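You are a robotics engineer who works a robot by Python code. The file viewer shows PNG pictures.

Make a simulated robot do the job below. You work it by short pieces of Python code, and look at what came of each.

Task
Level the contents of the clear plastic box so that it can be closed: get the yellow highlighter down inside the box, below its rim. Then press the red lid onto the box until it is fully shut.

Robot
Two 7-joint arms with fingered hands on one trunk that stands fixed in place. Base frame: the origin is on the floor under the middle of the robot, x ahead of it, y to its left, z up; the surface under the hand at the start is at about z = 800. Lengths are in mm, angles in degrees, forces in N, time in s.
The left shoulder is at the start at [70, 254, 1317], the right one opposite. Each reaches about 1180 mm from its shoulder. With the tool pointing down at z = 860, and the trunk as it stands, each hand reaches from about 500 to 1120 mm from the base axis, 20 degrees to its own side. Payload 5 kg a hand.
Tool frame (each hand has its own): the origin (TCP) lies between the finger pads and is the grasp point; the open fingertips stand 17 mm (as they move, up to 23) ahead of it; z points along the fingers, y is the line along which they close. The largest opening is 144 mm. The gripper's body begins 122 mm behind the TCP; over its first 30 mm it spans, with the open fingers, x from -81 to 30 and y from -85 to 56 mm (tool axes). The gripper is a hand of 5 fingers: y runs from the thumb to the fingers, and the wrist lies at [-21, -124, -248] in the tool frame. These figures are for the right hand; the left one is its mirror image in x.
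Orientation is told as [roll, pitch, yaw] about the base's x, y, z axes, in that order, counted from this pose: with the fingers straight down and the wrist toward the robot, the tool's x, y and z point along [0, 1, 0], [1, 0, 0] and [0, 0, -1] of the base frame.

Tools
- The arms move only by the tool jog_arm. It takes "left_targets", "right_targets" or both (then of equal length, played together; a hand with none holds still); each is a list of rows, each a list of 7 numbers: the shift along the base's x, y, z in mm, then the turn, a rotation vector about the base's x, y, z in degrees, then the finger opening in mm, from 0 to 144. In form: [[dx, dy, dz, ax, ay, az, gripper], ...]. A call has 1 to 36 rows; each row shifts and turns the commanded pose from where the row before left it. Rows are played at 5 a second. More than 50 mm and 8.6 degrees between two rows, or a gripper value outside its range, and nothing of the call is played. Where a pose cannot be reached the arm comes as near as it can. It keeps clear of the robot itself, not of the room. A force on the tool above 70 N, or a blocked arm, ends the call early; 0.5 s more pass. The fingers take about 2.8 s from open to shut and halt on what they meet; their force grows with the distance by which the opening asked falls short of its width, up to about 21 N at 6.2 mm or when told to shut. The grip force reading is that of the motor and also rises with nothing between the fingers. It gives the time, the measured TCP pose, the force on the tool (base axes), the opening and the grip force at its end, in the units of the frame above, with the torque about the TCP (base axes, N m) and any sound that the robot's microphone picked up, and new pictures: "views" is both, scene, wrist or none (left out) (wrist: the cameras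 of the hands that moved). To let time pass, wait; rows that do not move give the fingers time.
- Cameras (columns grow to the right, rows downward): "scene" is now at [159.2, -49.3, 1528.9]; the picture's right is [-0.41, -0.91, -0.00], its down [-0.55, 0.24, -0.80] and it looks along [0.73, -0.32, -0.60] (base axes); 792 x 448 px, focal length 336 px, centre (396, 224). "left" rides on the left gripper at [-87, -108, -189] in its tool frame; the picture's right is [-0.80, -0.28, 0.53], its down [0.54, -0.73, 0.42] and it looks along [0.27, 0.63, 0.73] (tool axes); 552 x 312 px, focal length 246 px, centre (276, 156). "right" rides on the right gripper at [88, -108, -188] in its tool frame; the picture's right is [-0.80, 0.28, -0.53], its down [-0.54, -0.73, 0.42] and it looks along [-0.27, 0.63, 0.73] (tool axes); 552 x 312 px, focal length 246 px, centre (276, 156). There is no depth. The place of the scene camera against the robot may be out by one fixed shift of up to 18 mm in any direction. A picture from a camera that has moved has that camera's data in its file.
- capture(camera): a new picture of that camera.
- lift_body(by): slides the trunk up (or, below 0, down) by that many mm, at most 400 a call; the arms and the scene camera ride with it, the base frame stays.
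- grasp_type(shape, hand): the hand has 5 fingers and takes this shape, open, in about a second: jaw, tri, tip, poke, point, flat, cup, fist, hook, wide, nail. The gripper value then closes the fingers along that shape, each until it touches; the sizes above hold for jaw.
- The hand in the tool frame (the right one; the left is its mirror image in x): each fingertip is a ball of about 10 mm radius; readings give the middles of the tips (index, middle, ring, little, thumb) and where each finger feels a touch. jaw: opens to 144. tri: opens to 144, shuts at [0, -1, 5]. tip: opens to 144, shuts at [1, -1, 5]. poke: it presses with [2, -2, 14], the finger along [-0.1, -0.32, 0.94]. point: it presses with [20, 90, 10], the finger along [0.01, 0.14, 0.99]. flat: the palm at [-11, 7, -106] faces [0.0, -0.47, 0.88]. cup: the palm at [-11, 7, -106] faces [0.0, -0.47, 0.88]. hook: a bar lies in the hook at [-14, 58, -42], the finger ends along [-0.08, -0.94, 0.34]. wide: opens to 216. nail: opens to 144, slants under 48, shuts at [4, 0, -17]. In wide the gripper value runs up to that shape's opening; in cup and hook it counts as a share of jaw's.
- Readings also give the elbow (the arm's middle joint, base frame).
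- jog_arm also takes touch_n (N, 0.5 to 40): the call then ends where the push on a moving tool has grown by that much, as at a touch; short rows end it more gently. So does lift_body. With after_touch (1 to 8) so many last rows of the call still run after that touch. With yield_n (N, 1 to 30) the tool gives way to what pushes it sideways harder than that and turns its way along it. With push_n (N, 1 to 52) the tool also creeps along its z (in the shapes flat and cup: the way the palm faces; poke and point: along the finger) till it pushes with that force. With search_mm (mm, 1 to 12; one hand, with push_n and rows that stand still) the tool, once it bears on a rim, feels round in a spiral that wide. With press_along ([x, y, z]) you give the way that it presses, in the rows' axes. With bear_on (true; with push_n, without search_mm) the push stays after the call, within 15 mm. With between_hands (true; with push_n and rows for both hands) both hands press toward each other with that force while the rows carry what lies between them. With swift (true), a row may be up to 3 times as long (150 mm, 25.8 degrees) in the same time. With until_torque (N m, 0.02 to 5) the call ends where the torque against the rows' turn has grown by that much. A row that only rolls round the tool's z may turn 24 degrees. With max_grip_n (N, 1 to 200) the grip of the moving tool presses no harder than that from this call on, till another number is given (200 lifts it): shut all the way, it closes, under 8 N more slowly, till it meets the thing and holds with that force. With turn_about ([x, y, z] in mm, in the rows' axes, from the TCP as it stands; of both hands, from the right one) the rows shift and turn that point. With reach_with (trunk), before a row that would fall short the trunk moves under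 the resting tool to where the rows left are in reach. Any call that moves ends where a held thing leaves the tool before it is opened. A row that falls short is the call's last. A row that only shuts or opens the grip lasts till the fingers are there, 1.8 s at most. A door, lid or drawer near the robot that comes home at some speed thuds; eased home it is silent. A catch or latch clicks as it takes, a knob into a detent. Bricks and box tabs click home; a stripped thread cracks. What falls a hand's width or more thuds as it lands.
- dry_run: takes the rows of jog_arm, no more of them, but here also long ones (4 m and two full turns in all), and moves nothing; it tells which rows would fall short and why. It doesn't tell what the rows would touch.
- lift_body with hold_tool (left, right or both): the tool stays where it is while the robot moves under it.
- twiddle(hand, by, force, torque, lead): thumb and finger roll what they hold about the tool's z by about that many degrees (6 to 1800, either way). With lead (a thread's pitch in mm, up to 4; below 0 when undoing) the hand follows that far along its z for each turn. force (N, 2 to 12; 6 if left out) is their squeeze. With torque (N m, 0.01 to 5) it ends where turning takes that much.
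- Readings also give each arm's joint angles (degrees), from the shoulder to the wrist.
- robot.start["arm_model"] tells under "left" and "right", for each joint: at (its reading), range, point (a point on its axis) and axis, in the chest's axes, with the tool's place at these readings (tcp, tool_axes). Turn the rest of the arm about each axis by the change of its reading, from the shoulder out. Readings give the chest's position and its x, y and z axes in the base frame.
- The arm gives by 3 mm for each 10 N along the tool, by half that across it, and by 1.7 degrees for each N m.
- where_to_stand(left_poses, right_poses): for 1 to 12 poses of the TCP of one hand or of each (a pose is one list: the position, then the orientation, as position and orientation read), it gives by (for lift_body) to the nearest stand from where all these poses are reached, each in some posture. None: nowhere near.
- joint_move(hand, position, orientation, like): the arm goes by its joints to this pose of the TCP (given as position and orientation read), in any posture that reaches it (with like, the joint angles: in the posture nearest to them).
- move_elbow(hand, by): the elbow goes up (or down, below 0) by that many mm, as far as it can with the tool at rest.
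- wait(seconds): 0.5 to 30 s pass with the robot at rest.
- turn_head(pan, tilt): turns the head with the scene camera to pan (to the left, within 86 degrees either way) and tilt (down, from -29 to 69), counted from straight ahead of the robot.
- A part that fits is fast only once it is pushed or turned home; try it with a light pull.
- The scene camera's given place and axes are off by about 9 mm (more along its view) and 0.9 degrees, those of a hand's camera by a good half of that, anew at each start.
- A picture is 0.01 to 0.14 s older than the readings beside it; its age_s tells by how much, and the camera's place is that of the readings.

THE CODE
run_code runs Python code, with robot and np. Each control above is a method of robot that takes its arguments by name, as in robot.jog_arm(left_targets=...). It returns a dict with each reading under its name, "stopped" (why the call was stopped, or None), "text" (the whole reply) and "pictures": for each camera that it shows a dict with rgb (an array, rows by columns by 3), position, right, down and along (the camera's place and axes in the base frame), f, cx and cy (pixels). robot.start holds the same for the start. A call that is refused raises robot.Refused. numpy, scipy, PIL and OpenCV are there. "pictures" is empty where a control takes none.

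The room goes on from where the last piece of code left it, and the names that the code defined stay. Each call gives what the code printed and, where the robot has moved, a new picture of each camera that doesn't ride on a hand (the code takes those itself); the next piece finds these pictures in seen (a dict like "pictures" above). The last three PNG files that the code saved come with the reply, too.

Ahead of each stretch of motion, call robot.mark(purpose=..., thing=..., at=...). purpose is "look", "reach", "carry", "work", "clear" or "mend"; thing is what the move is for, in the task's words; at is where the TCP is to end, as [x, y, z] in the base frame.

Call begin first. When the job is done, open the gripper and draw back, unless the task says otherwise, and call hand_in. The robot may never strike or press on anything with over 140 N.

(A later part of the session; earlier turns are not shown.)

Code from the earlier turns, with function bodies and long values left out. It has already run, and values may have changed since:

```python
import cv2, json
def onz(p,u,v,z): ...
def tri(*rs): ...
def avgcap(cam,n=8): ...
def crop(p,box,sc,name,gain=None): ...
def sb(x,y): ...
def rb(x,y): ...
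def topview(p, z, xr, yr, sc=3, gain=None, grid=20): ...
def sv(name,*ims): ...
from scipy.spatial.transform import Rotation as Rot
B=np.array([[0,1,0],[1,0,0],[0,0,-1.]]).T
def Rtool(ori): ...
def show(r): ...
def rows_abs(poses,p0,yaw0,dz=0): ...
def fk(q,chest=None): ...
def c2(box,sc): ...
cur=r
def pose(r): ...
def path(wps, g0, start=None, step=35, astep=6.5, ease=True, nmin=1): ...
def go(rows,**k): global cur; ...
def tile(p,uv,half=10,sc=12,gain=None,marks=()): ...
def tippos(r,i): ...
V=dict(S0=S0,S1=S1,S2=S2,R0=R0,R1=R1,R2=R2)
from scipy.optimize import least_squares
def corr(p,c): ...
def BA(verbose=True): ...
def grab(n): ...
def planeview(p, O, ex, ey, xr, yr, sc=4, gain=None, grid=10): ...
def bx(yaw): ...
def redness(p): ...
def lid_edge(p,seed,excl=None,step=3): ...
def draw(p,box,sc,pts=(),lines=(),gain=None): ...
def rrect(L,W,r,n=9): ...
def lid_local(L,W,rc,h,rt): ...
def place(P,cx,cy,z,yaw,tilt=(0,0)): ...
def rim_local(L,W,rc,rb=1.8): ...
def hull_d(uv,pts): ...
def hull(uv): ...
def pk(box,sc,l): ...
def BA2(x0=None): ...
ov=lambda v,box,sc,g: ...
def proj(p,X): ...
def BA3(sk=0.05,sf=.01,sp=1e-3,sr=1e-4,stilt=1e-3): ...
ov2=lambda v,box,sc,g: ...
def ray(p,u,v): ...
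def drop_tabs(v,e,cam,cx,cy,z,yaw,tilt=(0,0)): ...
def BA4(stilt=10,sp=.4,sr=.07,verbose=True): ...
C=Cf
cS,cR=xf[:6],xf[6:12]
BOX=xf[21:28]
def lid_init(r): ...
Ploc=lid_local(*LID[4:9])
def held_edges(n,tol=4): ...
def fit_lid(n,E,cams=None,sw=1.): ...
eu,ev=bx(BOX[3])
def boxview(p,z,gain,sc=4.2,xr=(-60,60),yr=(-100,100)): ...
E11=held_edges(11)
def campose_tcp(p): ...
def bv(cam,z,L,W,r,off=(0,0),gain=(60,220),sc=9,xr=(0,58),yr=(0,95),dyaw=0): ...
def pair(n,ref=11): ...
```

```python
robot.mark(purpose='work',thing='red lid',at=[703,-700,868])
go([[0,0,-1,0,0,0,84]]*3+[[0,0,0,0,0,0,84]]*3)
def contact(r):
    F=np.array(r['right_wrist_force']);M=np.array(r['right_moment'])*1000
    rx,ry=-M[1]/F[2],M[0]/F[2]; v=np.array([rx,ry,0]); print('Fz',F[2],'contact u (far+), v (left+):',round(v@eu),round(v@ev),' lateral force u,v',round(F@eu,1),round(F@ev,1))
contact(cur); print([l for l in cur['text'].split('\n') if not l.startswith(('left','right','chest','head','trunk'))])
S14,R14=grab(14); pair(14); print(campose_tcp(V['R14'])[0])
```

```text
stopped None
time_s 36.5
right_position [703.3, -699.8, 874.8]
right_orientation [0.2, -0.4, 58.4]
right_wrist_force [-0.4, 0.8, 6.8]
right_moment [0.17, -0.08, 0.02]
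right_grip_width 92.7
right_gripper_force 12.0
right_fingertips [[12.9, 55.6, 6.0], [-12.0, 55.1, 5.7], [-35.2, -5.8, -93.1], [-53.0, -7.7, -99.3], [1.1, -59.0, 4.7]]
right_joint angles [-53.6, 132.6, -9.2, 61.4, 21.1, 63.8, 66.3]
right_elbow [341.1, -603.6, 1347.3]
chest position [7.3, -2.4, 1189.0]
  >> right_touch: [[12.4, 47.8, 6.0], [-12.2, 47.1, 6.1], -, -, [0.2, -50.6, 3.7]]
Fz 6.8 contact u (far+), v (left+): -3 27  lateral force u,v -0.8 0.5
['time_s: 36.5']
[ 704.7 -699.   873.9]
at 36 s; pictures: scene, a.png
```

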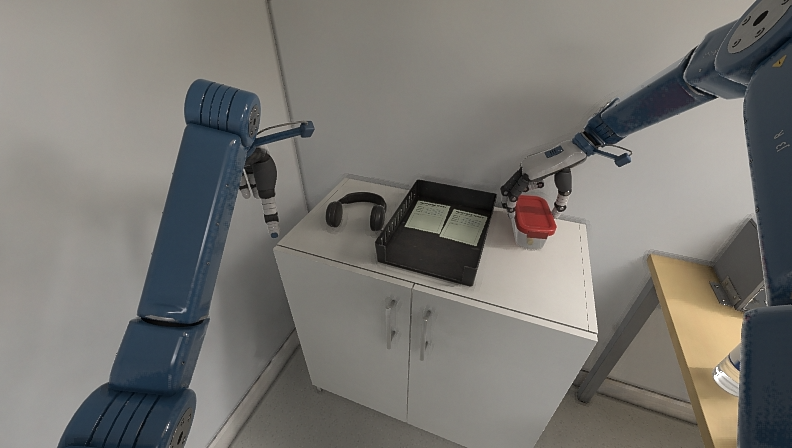

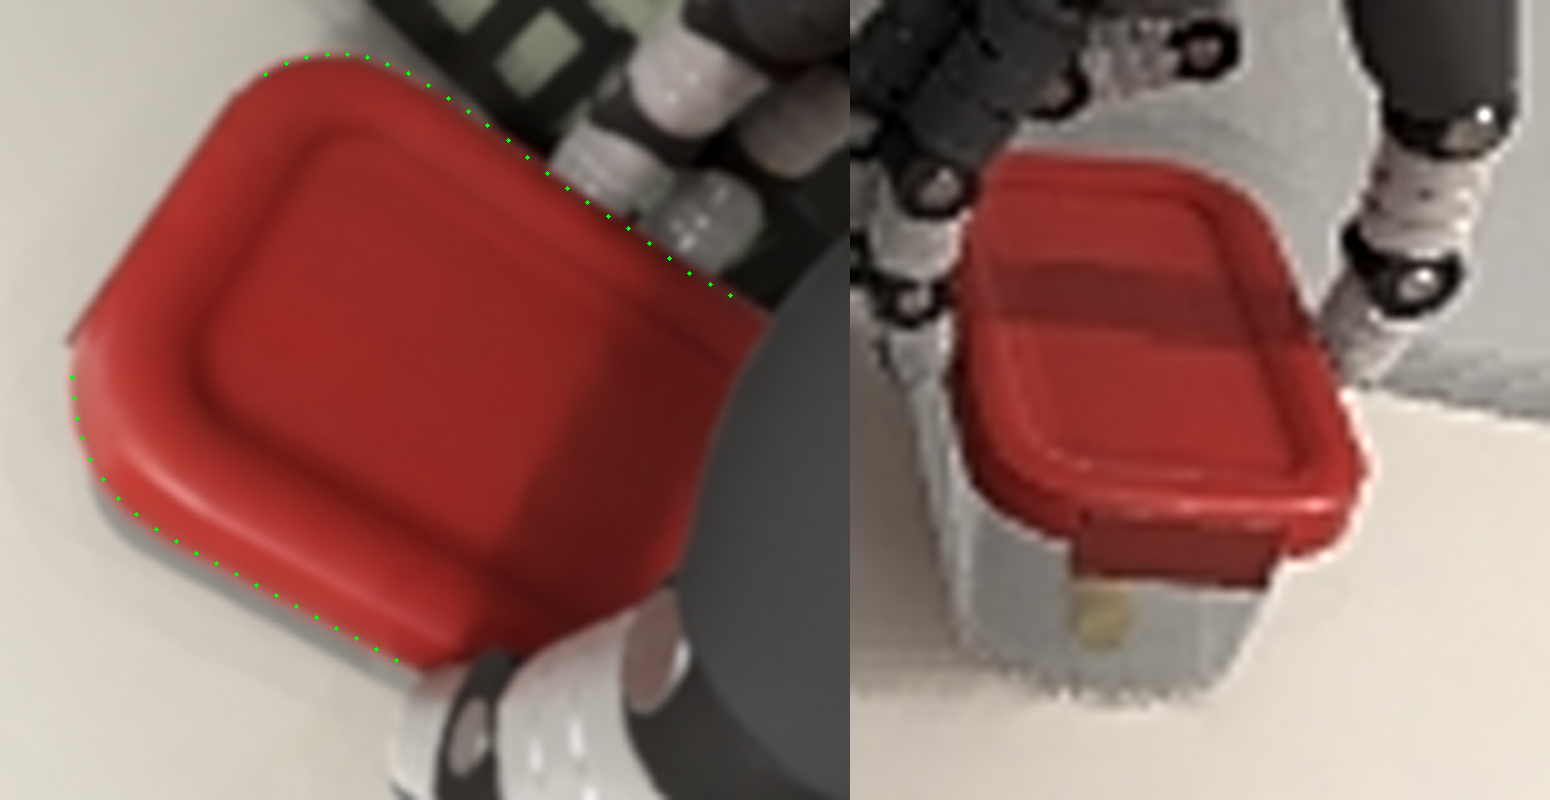

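```python
robot.mark(purpose='reach',thing='red lid',at=[702,-701,895])
rows=[[0,0,1.5,0,0,0,95],[0,0,0.5,0,0,0,104],[0,0,1,0,0,0,106],[0,0,9,0,0,0,106],[0,0,10,0,0,0,106],[0,0,4,0,0,0,100]]
rows+=[[-0.1,-0.2,-0.4,0,0,0,g] for g in (90,80,70,60,50,40,30,20,10)]+[[0,0,0,0,0,0,0],[0,0,0,0,0,0,0]]
go(rows)
print([l for l in cur['text'].split('\n') if not l.startswith(('left','right','chest','head','trunk'))])
S15,R15=grab(15); print(campose_tcp(V['R15'])[0])
PLs=place(Ploc,BOX[0],BOX[1],863,BOX[3]+180)
sv('a.png',draw(V['R15'],(150,120,340,300),5,lines=[(hull(proj(C['R15'],PLs)),(0,255,0))],gain=(10,220)),draw(V['S15'],(505,170,575,260),10,lines=[(hull(proj(C['S15'],PLs)),(0,255,0))],gain=(10,220)))
sv('b.png',bv(C['R15'],803,140,67.4,20,(0,0)),bv(C['R15'],863,169,96.5,30.2,(0,0),(20,220)))
```

```text
stopped None
time_s 45.5
right_position [704.6, -703.5, 895.1]
right_orientation [0.2, 0.0, 58.4]
right_wrist_force [-0.1, 0.1, -0.7]
right_moment [0.01, -0.01, 0.0]
right_grip_width 0.3
right_gripper_force 11.9
right_fingertips [[12.1, 6.7, 4.6], [-12.9, 6.7, 4.7], [-35.0, -10.6, -83.4], [-51.5, -10.6, -92.1], [0.0, -5.0, 2.6]]
right_joint angles [-51.2, 133.1, -10.4, 61.8, 20.2, 64.6, 67.5]
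right_elbow [339.3, -599.6, 1359.4]
chest position [7.0, -4.8, 1189.4]
['time_s: 45.5']
[ 703.2 -702.6  893.6]
at 45 s; pictures: scene, a.png, b.png
```

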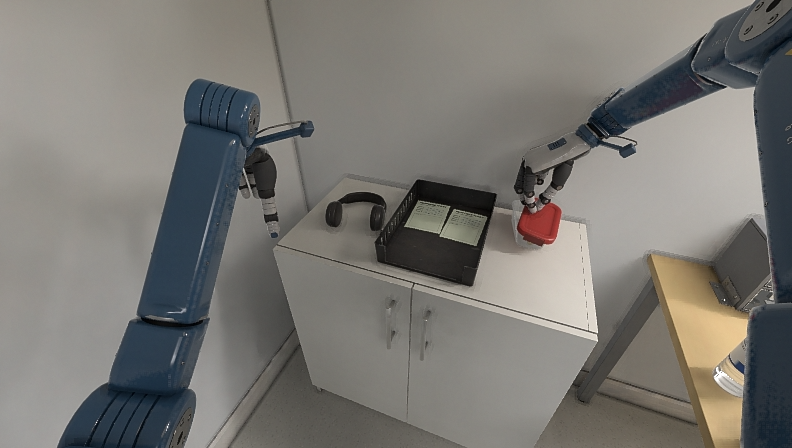

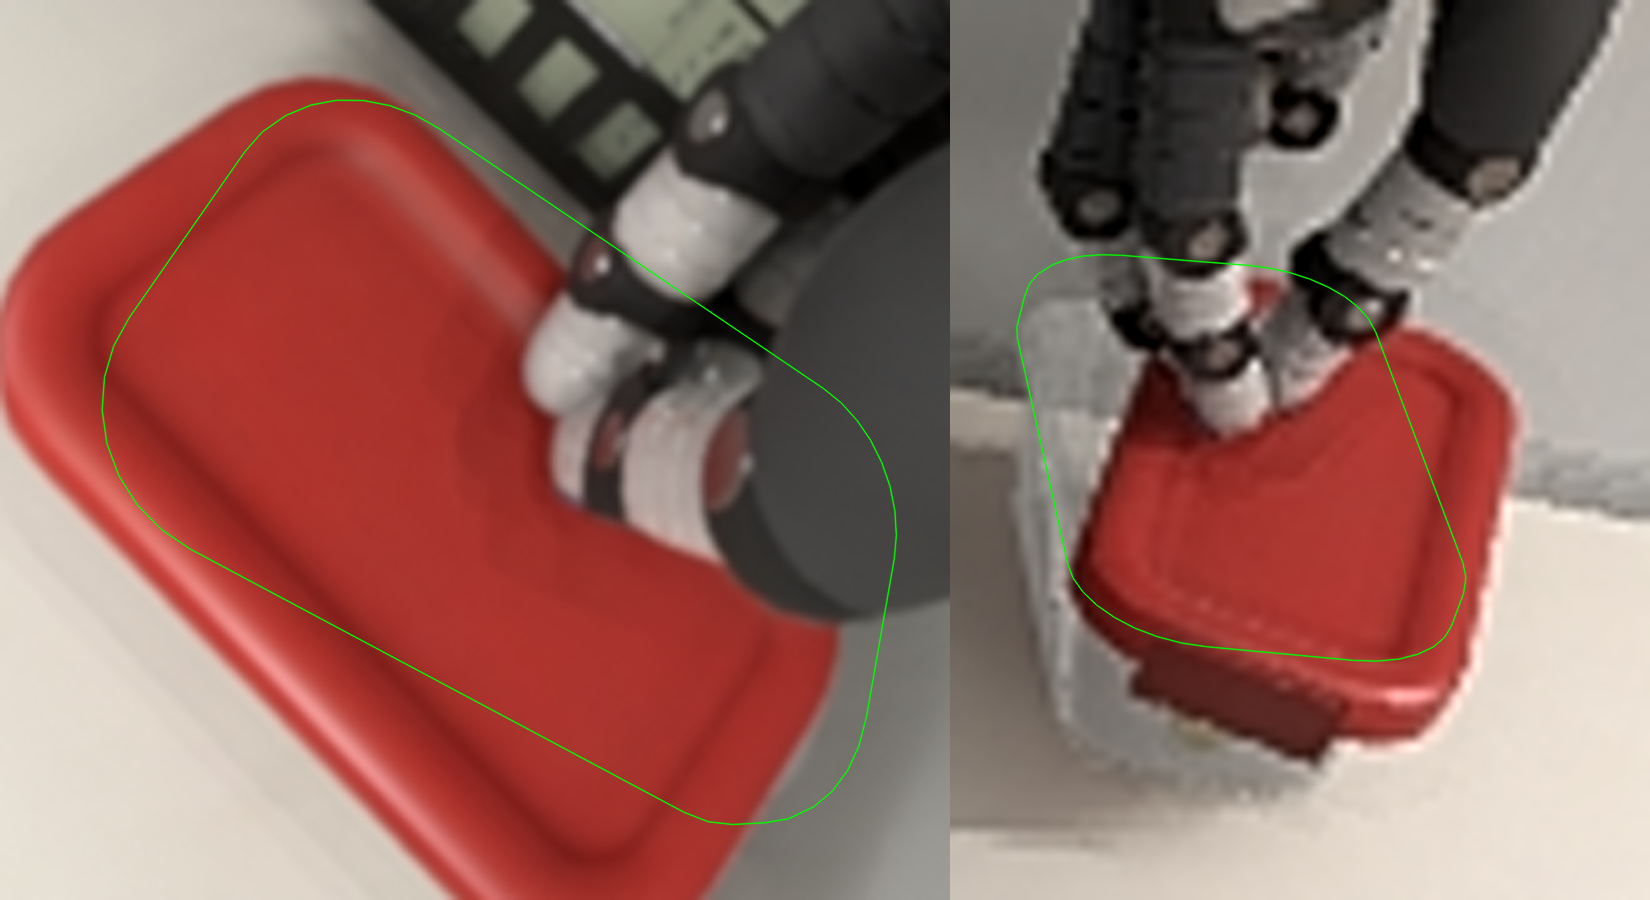

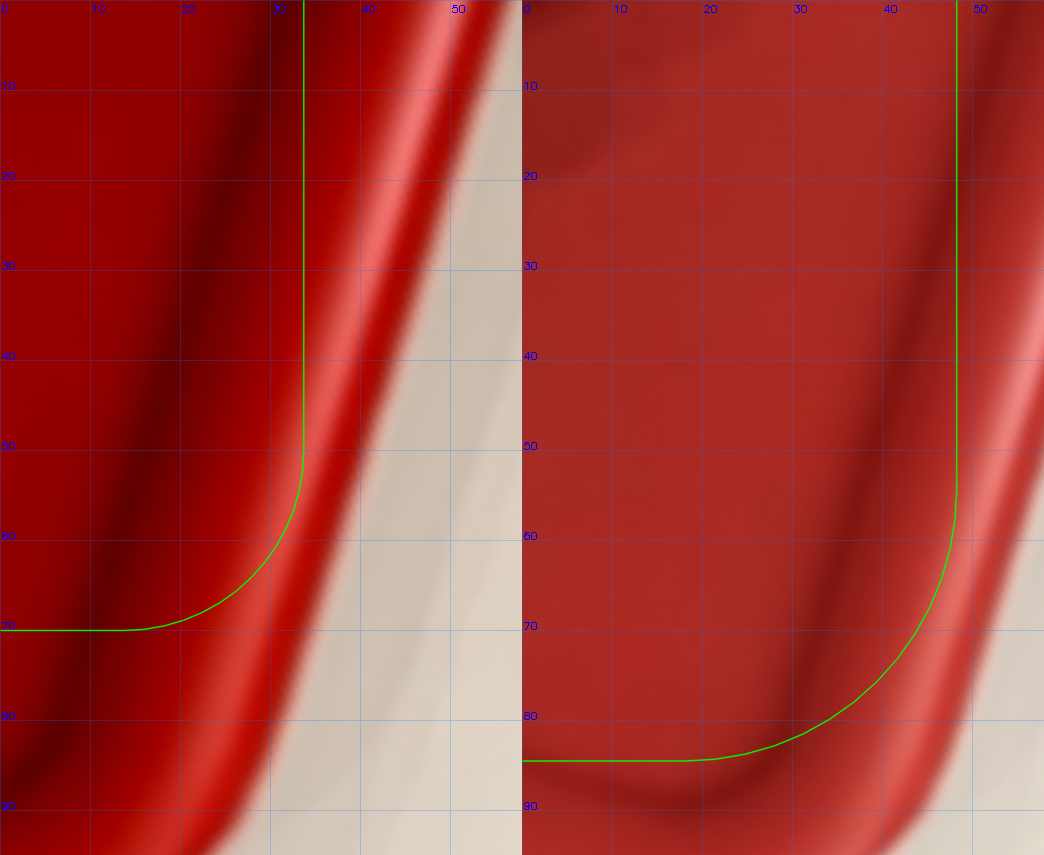

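```python
print(cur['text'])
V['R15']=avgcap('right',10); C['R15']=corr(V['R15'],cR); V['S15']=avgcap('scene',10); C['S15']=corr(V['S15'],cS)
eR=lid_edge(V['R15'],(220,210),step=3)[:,:2]; eS=lid_edge(V['S15'],(540,225),step=1)[:,:2]
sv('r.png',draw(V['R15'],(0,0,552,312),2))
sv('a.png',draw(V['R15'],(130,120,340,312),4,pts=eR,gain=(10,220))[:768],draw(V['S15'],(500,194,570,258),12,pts=eS,gain=(10,220)))
sv('b.png',draw(V['S15'],(500,194,570,258),11,gain=(60,220)),draw(V['S7'],(500,194,570,258),11,gain=(60,220)))
```

```text
time_s: 45.5
left_position: [831.1, -49.0, 985.5]
left_orientation: [0.1, 0.1, 0.1]
left_wrist_force: [-0.4, -0.5, -0.5]
left_mean force: [-0.15, -0.07, -0.1]
left_moment: [-0.01, 0.03, 0.0]
left_grip_width: 143.5
left_gripper_force: 0.1
left_shape: jaw
left_fingertips: [[-9.5, 80.5, 5.1], [16.0, 81.6, 5.7], [38.7, 82.1, 0.8], [61.2, 79.5, -26.2], [-0.3, -82.2, 2.9]]
left_joint angles: [53.4, -7.8, -26.7, 89.2, 0.6, -107.1, 28.0]
left_elbow: [457.6, 173.4, 938.3]
right_position: [704.6, -703.5, 895.1]
right_orientation: [0.2, 0.0, 58.4]
right_wrist_force: [-0.1, 0.1, -0.7]
right_mean force: [-0.12, -0.01, 0.21]
right_moment: [0.01, -0.01, 0.0]
right_grip_width: 0.3
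right_gripper_force: 11.9
right_shape: tri
right_fingertips: [[12.1, 6.7, 4.6], [-12.9, 6.7, 4.7], [-35.0, -10.6, -83.4], [-51.5, -10.6, -92.1], [0.0, -5.0, 2.6]]
right_joint angles: [-51.2, 133.1, -10.4, 61.8, 20.2, 64.6, 67.5]
right_elbow: [339.3, -599.6, 1359.4]
right joints allow a turn about the tool's z of: [220.0, -20.0]
trunk travel left (down, up): [-286.0, 654.0]
chest position: [7.0, -4.8, 1189.4]
chest axes: [[1.0, 0.0, -0.0061], [0.0, 1.0, 0.0033], [0.0061, -0.0033, 1.0]]
head pan, tilt: [-24.0, 36.7]
at 45 s; pictures: r.png, a.png, b.png
```

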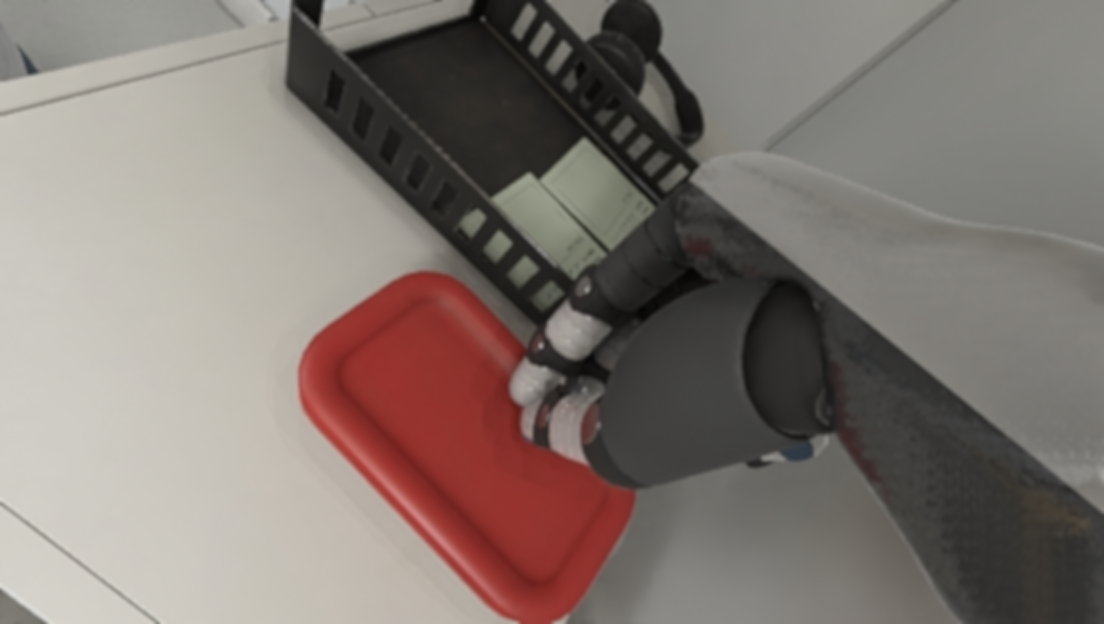

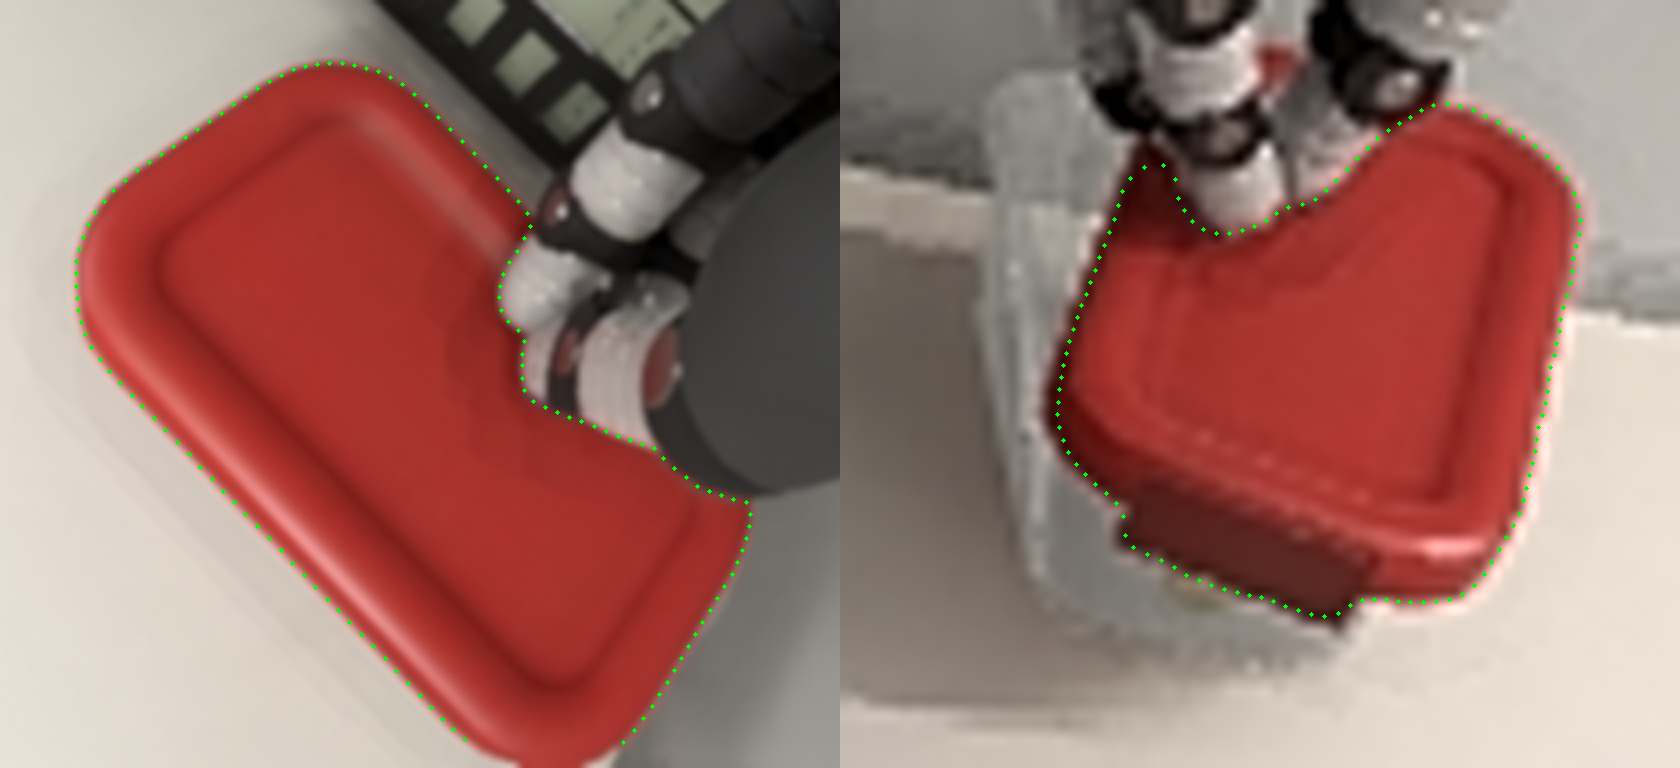

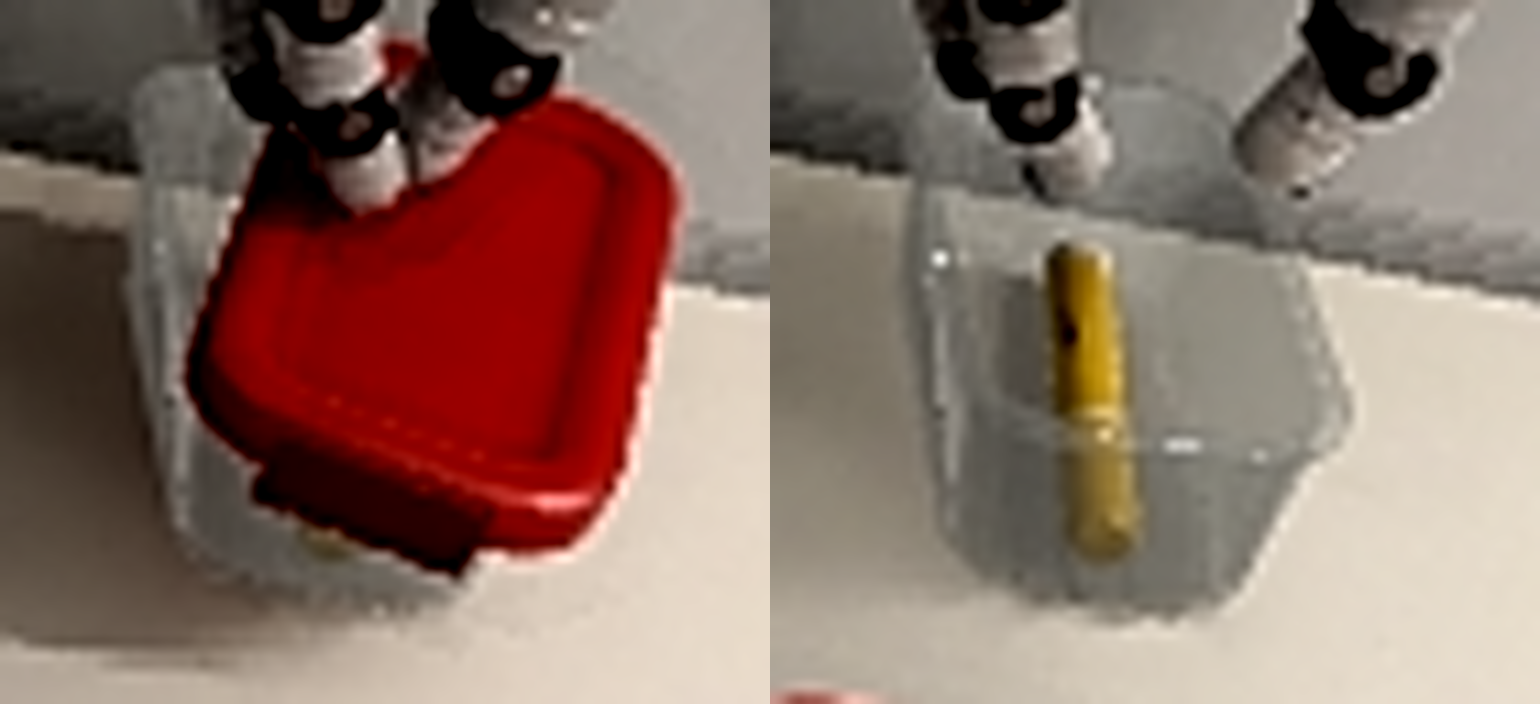

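```python
kR=~((eR[:,0]>250)&(eR[:,1]>170)&(eR[:,1]<250)); eR2=eR[kR]
kS=~((eS[:,0]<550)&(eS[:,1]<216))&~((eS[:,0]<545)&(eS[:,1]>235))&(eS[:,0]>527); eS2=eS[kS]
def fit_free(E,x0,cams=None):
    cams=cams or C
    def res(x):
        P=place(Ploc,*x[:4],x[4:6]); 
        return np.concatenate([hull_d(proj(cams[v],P)+(x[6:8] if v[0]=='S' else 0),e)/.35 for v,e in E.items()]+[x[6:8]/.1,(x[4:6]-x0[4:6])/20])
    s=least_squares(res,np.r_[x0,0,0],loss='soft_l1'); x=s.x
    print('lid',x,'sd',np.sqrt(np.diag(np.linalg.inv(s.jac.T@s.jac))),'cost',round(s.cost,1),len(s.fun)); return x[:6]
L15=fit_free({'R15':eR2,'S15':eS2},np.array([680,-715,865,132,0,0.])); L15r=fit_free({'R15':eR2},L15)
P=place(Ploc,*L15[:4],L15[4:6]); PB=place(rim_local(161,88.5,26.2),*BOX[:4])
sv('a.png',draw(V['R15'],(130,120,340,312),4,lines=[(hull(proj(C['R15'],P)),(0,255,0)),(hull(proj(C['R15'],PB)),(0,0,255))],gain=(10,220))[:768],draw(V['S15'],(500,194,570,258),12,lines=[(hull(proj(C['S15'],P)),(0,255,0)),(hull(proj(C['S15'],PB)),(0,0,255))],gain=(10,220)))
def inbox(X): X=np.asarray(X)-[BOX[0],BOX[1],0]; return np.stack([X@eu,X@ev,X[...,2]],-1)
for Lx in (L15,L15r):
  for nm,q in dict(c=(0,0,0),near=(84.5,0,0),far=(-84.5,0,0),right=(0,48,0),left=(0,-48,0),tabn1=(85,25,-11),tabn2=(85,-25,-11),tabf1=(-85,25,-11),tabf2=(-85,-25,-11)).items():
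    print(nm,inbox(place(np.array([q],float),*Lx[:4],Lx[4:6]))[0],end='; ')
  print()
```

```text
lid [ 678.9 -706.3  861.4  129.3   -8.6    2.9   -0.     0. ] sd [0.1 0.1 0.1 0.1 0.3 0.2 0.1 0.1] cost 12.1 155
lid [ 679.  -706.4  861.6  129.5   -8.2    2.5    0.     0. ] sd [0.1 0.1 0.2 0.1 0.4 0.3 0.1 0.1] cost 8.6 104
c [-16.8 -16.2 861.4]; near [-97.   10.2 857.1]; far [ 63.3 -42.6 865.8]; right [-31.3 -61.4 854.3]; left [ -2.3  29.  868.6]; tabn1 [-104.   -11.8  842.5]; tabn2 [-88.9  35.3 850. ]; tabf1 [ 57.3 -64.9 851.2]; tabf2 [ 72.4 -17.9 858.7]; 
c [-16.7 -16.3 861.6]; near [-97.    9.9 858. ]; far [ 63.5 -42.5 865.3]; right [-31.2 -61.6 854.8]; left [ -2.3  28.9 868.5]; tabn1 [-104.1  -12.2  843.5]; tabn2 [-89.   34.9 850.6]; tabf1 [ 57.4 -64.9 850.9]; tabf2 [ 72.5 -17.8 858. ];
at 45 s; pictures: a.png
```

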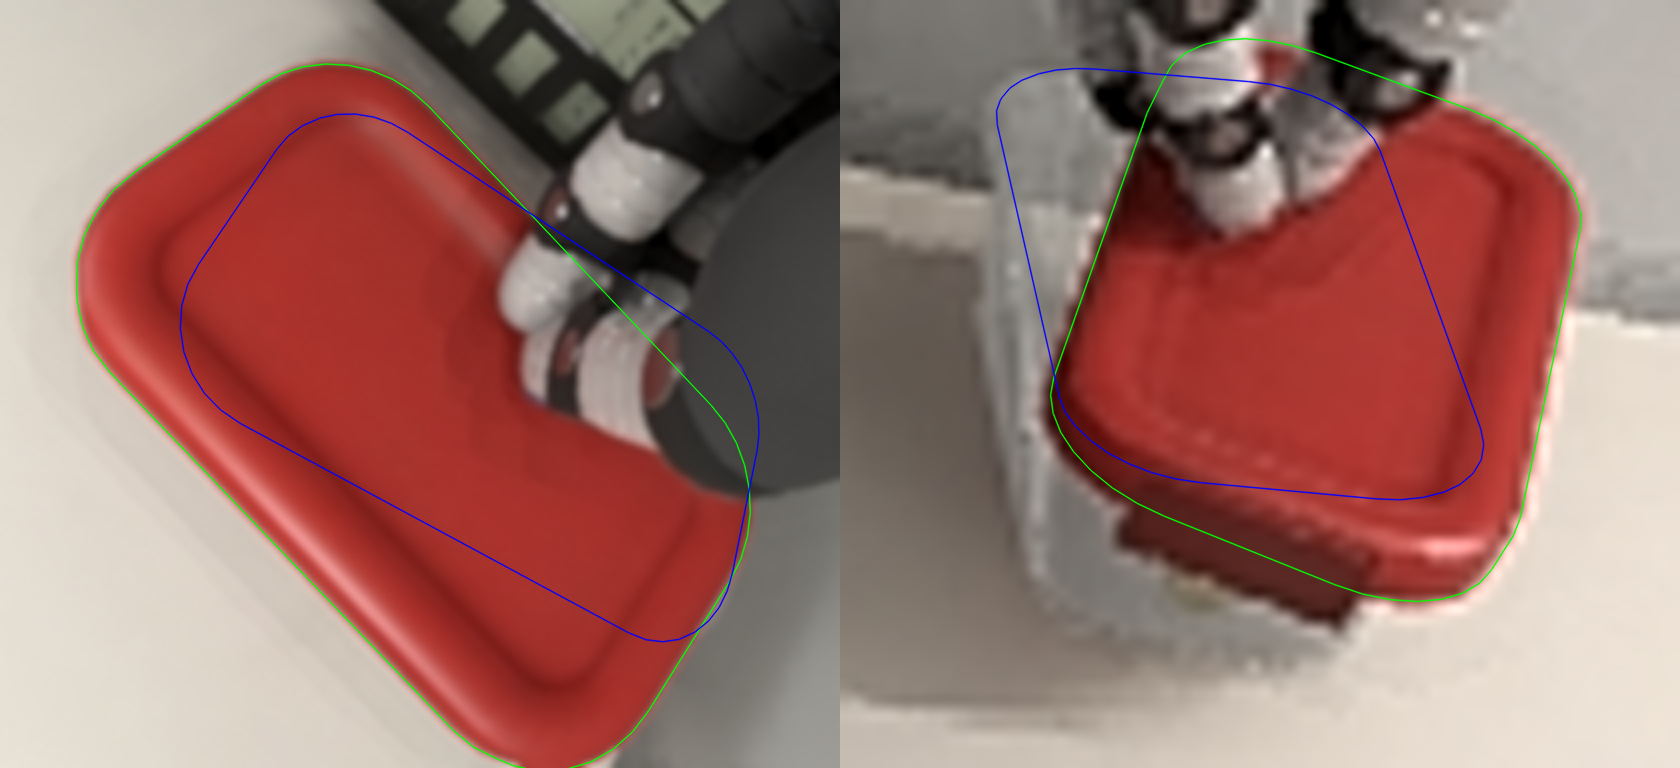

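```python
RL=Rot.from_euler('xyz',[L15[4],L15[5],L15[3]],degrees=True)
Rt=RL.as_matrix()@np.diag([1,-1,-1.]); ori=Rot.from_matrix(Rt@B.T).as_euler('xyz',degrees=True)
G=L15[:3]+RL.apply([0,-1.5,12.5]); zl=RL.apply([0,0,1]); print(ori,G)
robot.mark(purpose='mend',thing='red lid',at=[float(v) for v in G])
p_now=(np.array(cur['right_position'])+campose_tcp(V['R15'])[0])/2
start=(p_now+[0,0,20],pose(cur)[1])
rows=[[0,0,9,0,0,0,0],[0,0,11,0,0,0,0]]+path([(G+42*zl,ori,118)],0,start=start,ease=False)
rows+=[list(-zl*d)+[0,0,0,118] for d in (3,7,8)]+[[0,0,0,0,0,0,118]]
rows=[[float(v) for v in r_] for r_ in rows]
print(np.round(rows,1)); d=robot.dry_run(right_targets=rows+[[float(v) for v in -zl*26]+[0,0,0,118]]); print(d['text'])
assert 'every row' in d['text']
go(rows)
S16,R16=grab(16); print(campose_tcp(V['R16'])[0], G+24*zl)
P=place(Ploc,*L15[:4],L15[4:6])
sv('a.png',draw(V['R16'],(130,100,340,292),4,lines=[(hull(proj(C['R16'],P)),(0,255,0)),(hull(proj(C['R16'],PB)),(0,0,255))],gain=(10,220))[:768],draw(V['S16'],(490,170,586,266),8,lines=[(hull(proj(C['S16'],P)),(0,255,0)),(hull(proj(C['S16'],PB)),(0,0,255))],gain=(10,220)))
```

```text
[-3.  -8.6 39.8] [ 678.2 -706.   874. ]
[[  0.    0.    9.    0.    0.    0.    0. ]
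 [  0.    0.   11.    0.    0.    0.    0. ]
 [ -2.7  -0.4   0.1   0.4  -0.7  -1.6   9.8]
 [ -2.7  -0.4   0.1   0.4  -0.7  -1.6  19.7]
 [ -2.7  -0.4   0.1   0.4  -0.7  -1.6  29.5]
 [ -2.7  -0.4   0.1   0.4  -0.7  -1.6  39.3]
 [ -2.7  -0.4   0.1   0.4  -0.7  -1.6  49.2]
 [ -2.7  -0.4   0.1   0.4  -0.7  -1.6  59. ]
 [ -2.7  -0.4   0.1   0.4  -0.7  -1.6  68.8]
 [ -2.7  -0.4   0.1   0.4  -0.7  -1.6  78.7]
 [ -2.7  -0.4   0.1   0.4  -0.7  -1.6  88.5]
 [ -2.7  -0.4   0.1   0.4  -0.7  -1.6  98.3]
 [ -2.7  -0.4   0.1   0.4  -0.7  -1.6 108.2]
 [ -2.7  -0.4   0.1   0.4  -0.7  -1.6 118. ]
 [  0.4   0.2  -3.    0.    0.    0.  118. ]
 [  1.    0.4  -6.9   0.    0.    0.  118. ]
 [  1.2   0.4  -7.9   0.    0.    0.  118. ]
 [  0.    0.    0.    0.    0.    0.  118. ]]
every row is in reach
right fingertips at the last pose, as now bent (base frame): [[675.0, -691.0, 868.0], [691.0, -710.0, 869.0], [678.0, -743.0, 955.0], [686.0, -756.0, 964.0], [673.0, -708.0, 868.0]]
stopped None
time_s 49.6
right_position [673.5, -707.2, 897.6]
right_orientation [-3.1, -8.5, 39.9]
right_wrist_force [-0.5, -0.9, 1.0]
right_moment [0.01, -0.01, 0.0]
right_grip_width 113.7
right_gripper_force 0.0
right_fingertips [[12.6, 68.1, 5.6], [-12.6, 68.8, 6.1], [-34.8, -11.0, -78.9], [-51.2, -12.5, -88.2], [0.0, -68.8, 3.9]]
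right_joint angles [-33.5, 125.1, -18.4, 79.6, 25.2, 44.6, 68.8]
right_elbow [238.6, -642.6, 1387.7]
chest position [7.5, -4.6, 1188.2]
[ 673.5 -707.4  896.2] [ 674.7 -707.4  897.7]
at 50 s; pictures: scene, a.png
```

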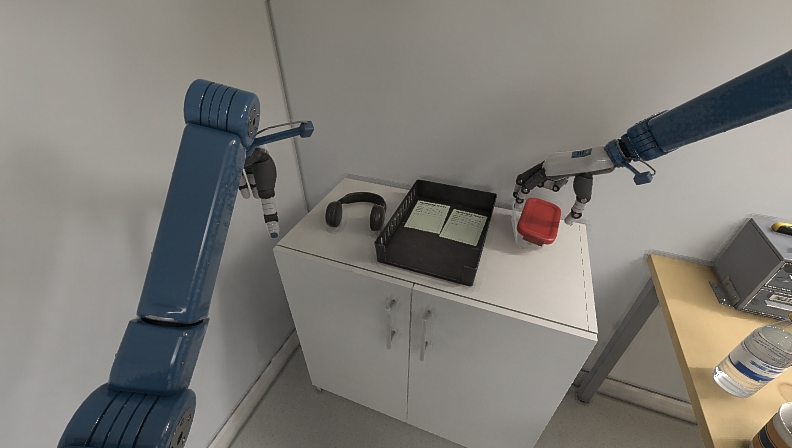

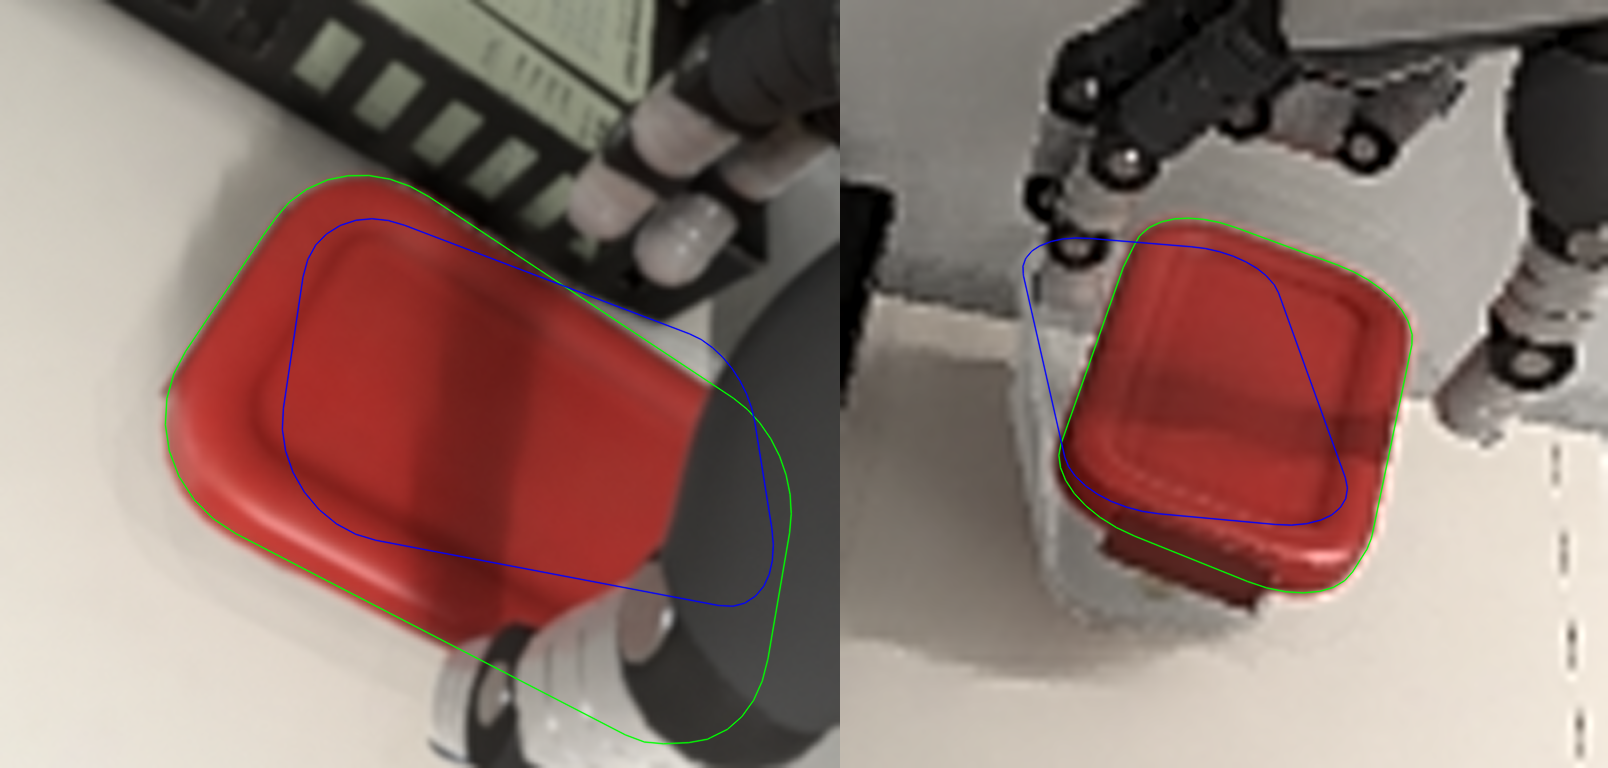

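```python
dv=G-(np.array(cur['right_position'])+campose_tcp(V['R16'])[0]+G+24*zl)/3
rows=[list(dv*f)+[0,0,0,g] for f,g in ((.25,116),(.35,112),(.28,109),(.12,106))]+[[0,0,0,0,0,0,98],[0,0,0,0,0,0,84]]
go([[float(v) for v in r_] for r_ in rows],max_grip_n=200)
S17,R17=grab(17); print(campose_tcp(V['R17'])[0], G)
sv('a.png',draw(V['R17'],(130,100,340,292),4,lines=[(hull(proj(C['R17'],P)),(0,255,0)),(hull(proj(C['R17'],PB)),(0,0,255))],gain=(10,220))[:768],draw(V['S17'],(490,170,586,266),8,lines=[(hull(proj(C['S17'],P)),(0,255,0)),(hull(proj(C['S17'],PB)),(0,0,255))],gain=(10,220)))
```

```text
stopped None
time_s 51.8
right_position [679.0, -705.6, 874.9]
right_orientation [-3.1, -8.5, 39.9]
right_wrist_force [0.0, 0.9, -0.5]
right_moment [0.01, -0.02, 0.01]
right_grip_width 95.4
right_gripper_force 21.7
right_fingertips [[11.1, 57.1, 6.0], [-12.0, 56.9, 5.5], [-35.4, -10.7, -78.8], [-51.9, -11.0, -88.1], [-1.0, -59.2, 3.6]]
right_joint angles [-37.2, 124.3, -16.1, 78.5, 26.4, 43.9, 67.1]
right_elbow [252.1, -644.3, 1369.8]
chest position [7.6, -4.7, 1188.4]
  >> right_touch: [[12.9, 49.5, 6.3], [-12.3, 48.0, 6.2], -, -, [0.5, -48.9, 4.5]]
[ 678.4 -704.   873.7] [ 678.2 -706.   874. ]
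at 52 s; pictures: scene, a.png
```

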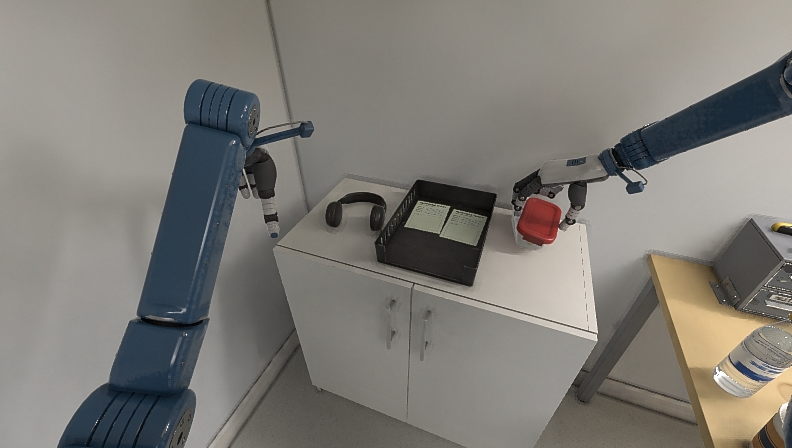

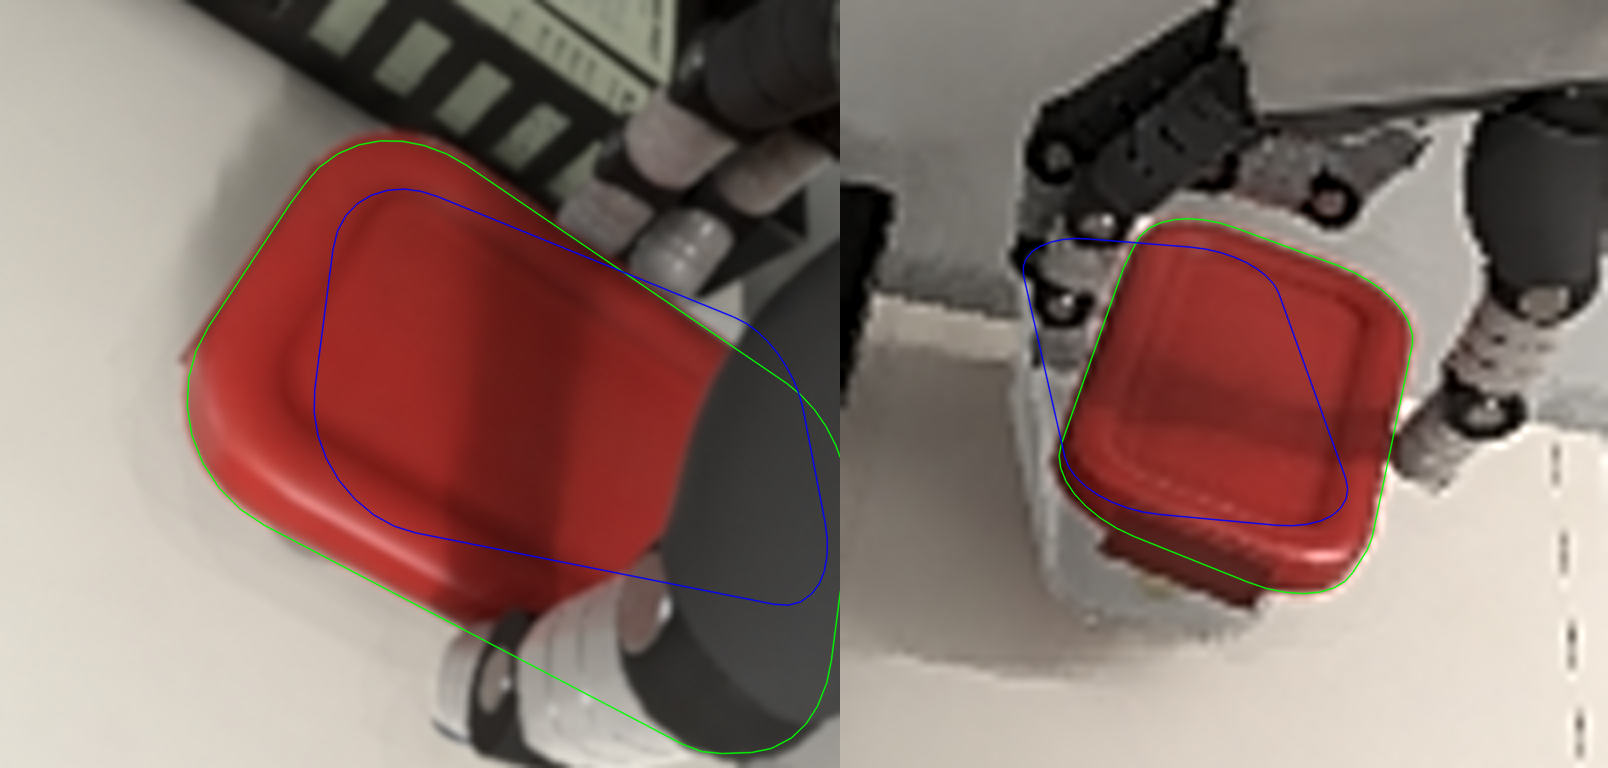

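```python
robot.mark(purpose='mend',thing='red lid',at=[702,-701,900])
p_now=(np.array(cur['right_position'])+campose_tcp(V['R17'])[0]+G)/3
o_now=cur['right_orientation']
rows=path([(p_now+[0,0,24],o_now,84),((692,-702,908),(-1.2,-3.5,50),84),((702,-700.5,901),(0,0,58),84)],84,start=(p_now,pose(cur)[1]),step=9,astep=4)+[[0,0,0,0,0,0,84]]*2
print(np.round(rows,1))
go(rows)
S18,R18=grab(18); print(campose_tcp(V['R18'])[0])
V['R18']=avgcap('right',14); C['R18']=corr(V['R18'],cR)
sv('a.png',draw(V['R18'],(160,120,330,280),5,gain=(10,220)),draw(V['S18'],(505,175,575,255),10,lines=[(hull(proj(C['S18'],PB)),(0,0,255))],gain=(10,220)))
sv('b.png',bv(C['R18'],803,140,67.4,20,(0,0)),bv(C['R18'],862,161,88.5,26.2,(0,0)),bv(C['R18'],888.5,169,96.5,30.2,(0,0),(20,220)))
```

```text
[[ 0.   0.   6.2  0.   0.   0.  84. ]
 [ 0.   0.   9.9  0.   0.   0.  84. ]
 [ 0.   0.   7.2  0.   0.   0.  84. ]
 [ 2.1  0.5  4.9 -0.7  1.5  3.1 84. ]
 [ 5.5  1.4  3.9 -0.8  1.7  3.5 84. ]
 [ 5.7  1.3  1.7 -0.8  1.7  3.5 84. ]
 [ 4.5  0.8 -1.4 -1.   1.4  3.6 84. ]
 [ 3.6  0.5 -3.1 -0.8  1.1  2.9 84. ]
 [ 2.   0.2 -2.5 -0.4  0.6  1.6 84. ]
 [ 0.   0.   0.   0.   0.   0.  84. ]
 [ 0.   0.   0.   0.   0.   0.  84. ]]
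stopped None
time_s 54.1
right_position [701.4, -700.0, 900.8]
right_orientation [0.0, -0.1, 57.8]
right_wrist_force [0.2, -1.3, -0.9]
right_moment [0.01, 0.04, 0.05]
right_grip_width 90.5
right_gripper_force 21.1
right_fingertips [[11.1, 57.1, 6.0], [-12.4, 55.7, 4.4], [-36.6, -5.8, -93.2], [-51.4, -8.6, -100.7], [1.6, -56.0, 4.4]]
right_joint angles [-49.4, 132.9, -10.8, 63.5, 19.3, 63.4, 68.5]
right_elbow [329.8, -602.3, 1366.0]
chest position [6.4, -4.3, 1188.1]
  >> right_touch: [[13.6, 49.1, 6.4], [-12.4, 48.8, 5.3], -, -, [1.0, -48.0, 4.4]]
[ 701.5 -698.4  900.4]
at 54 s; pictures: scene, a.png, b.png
```

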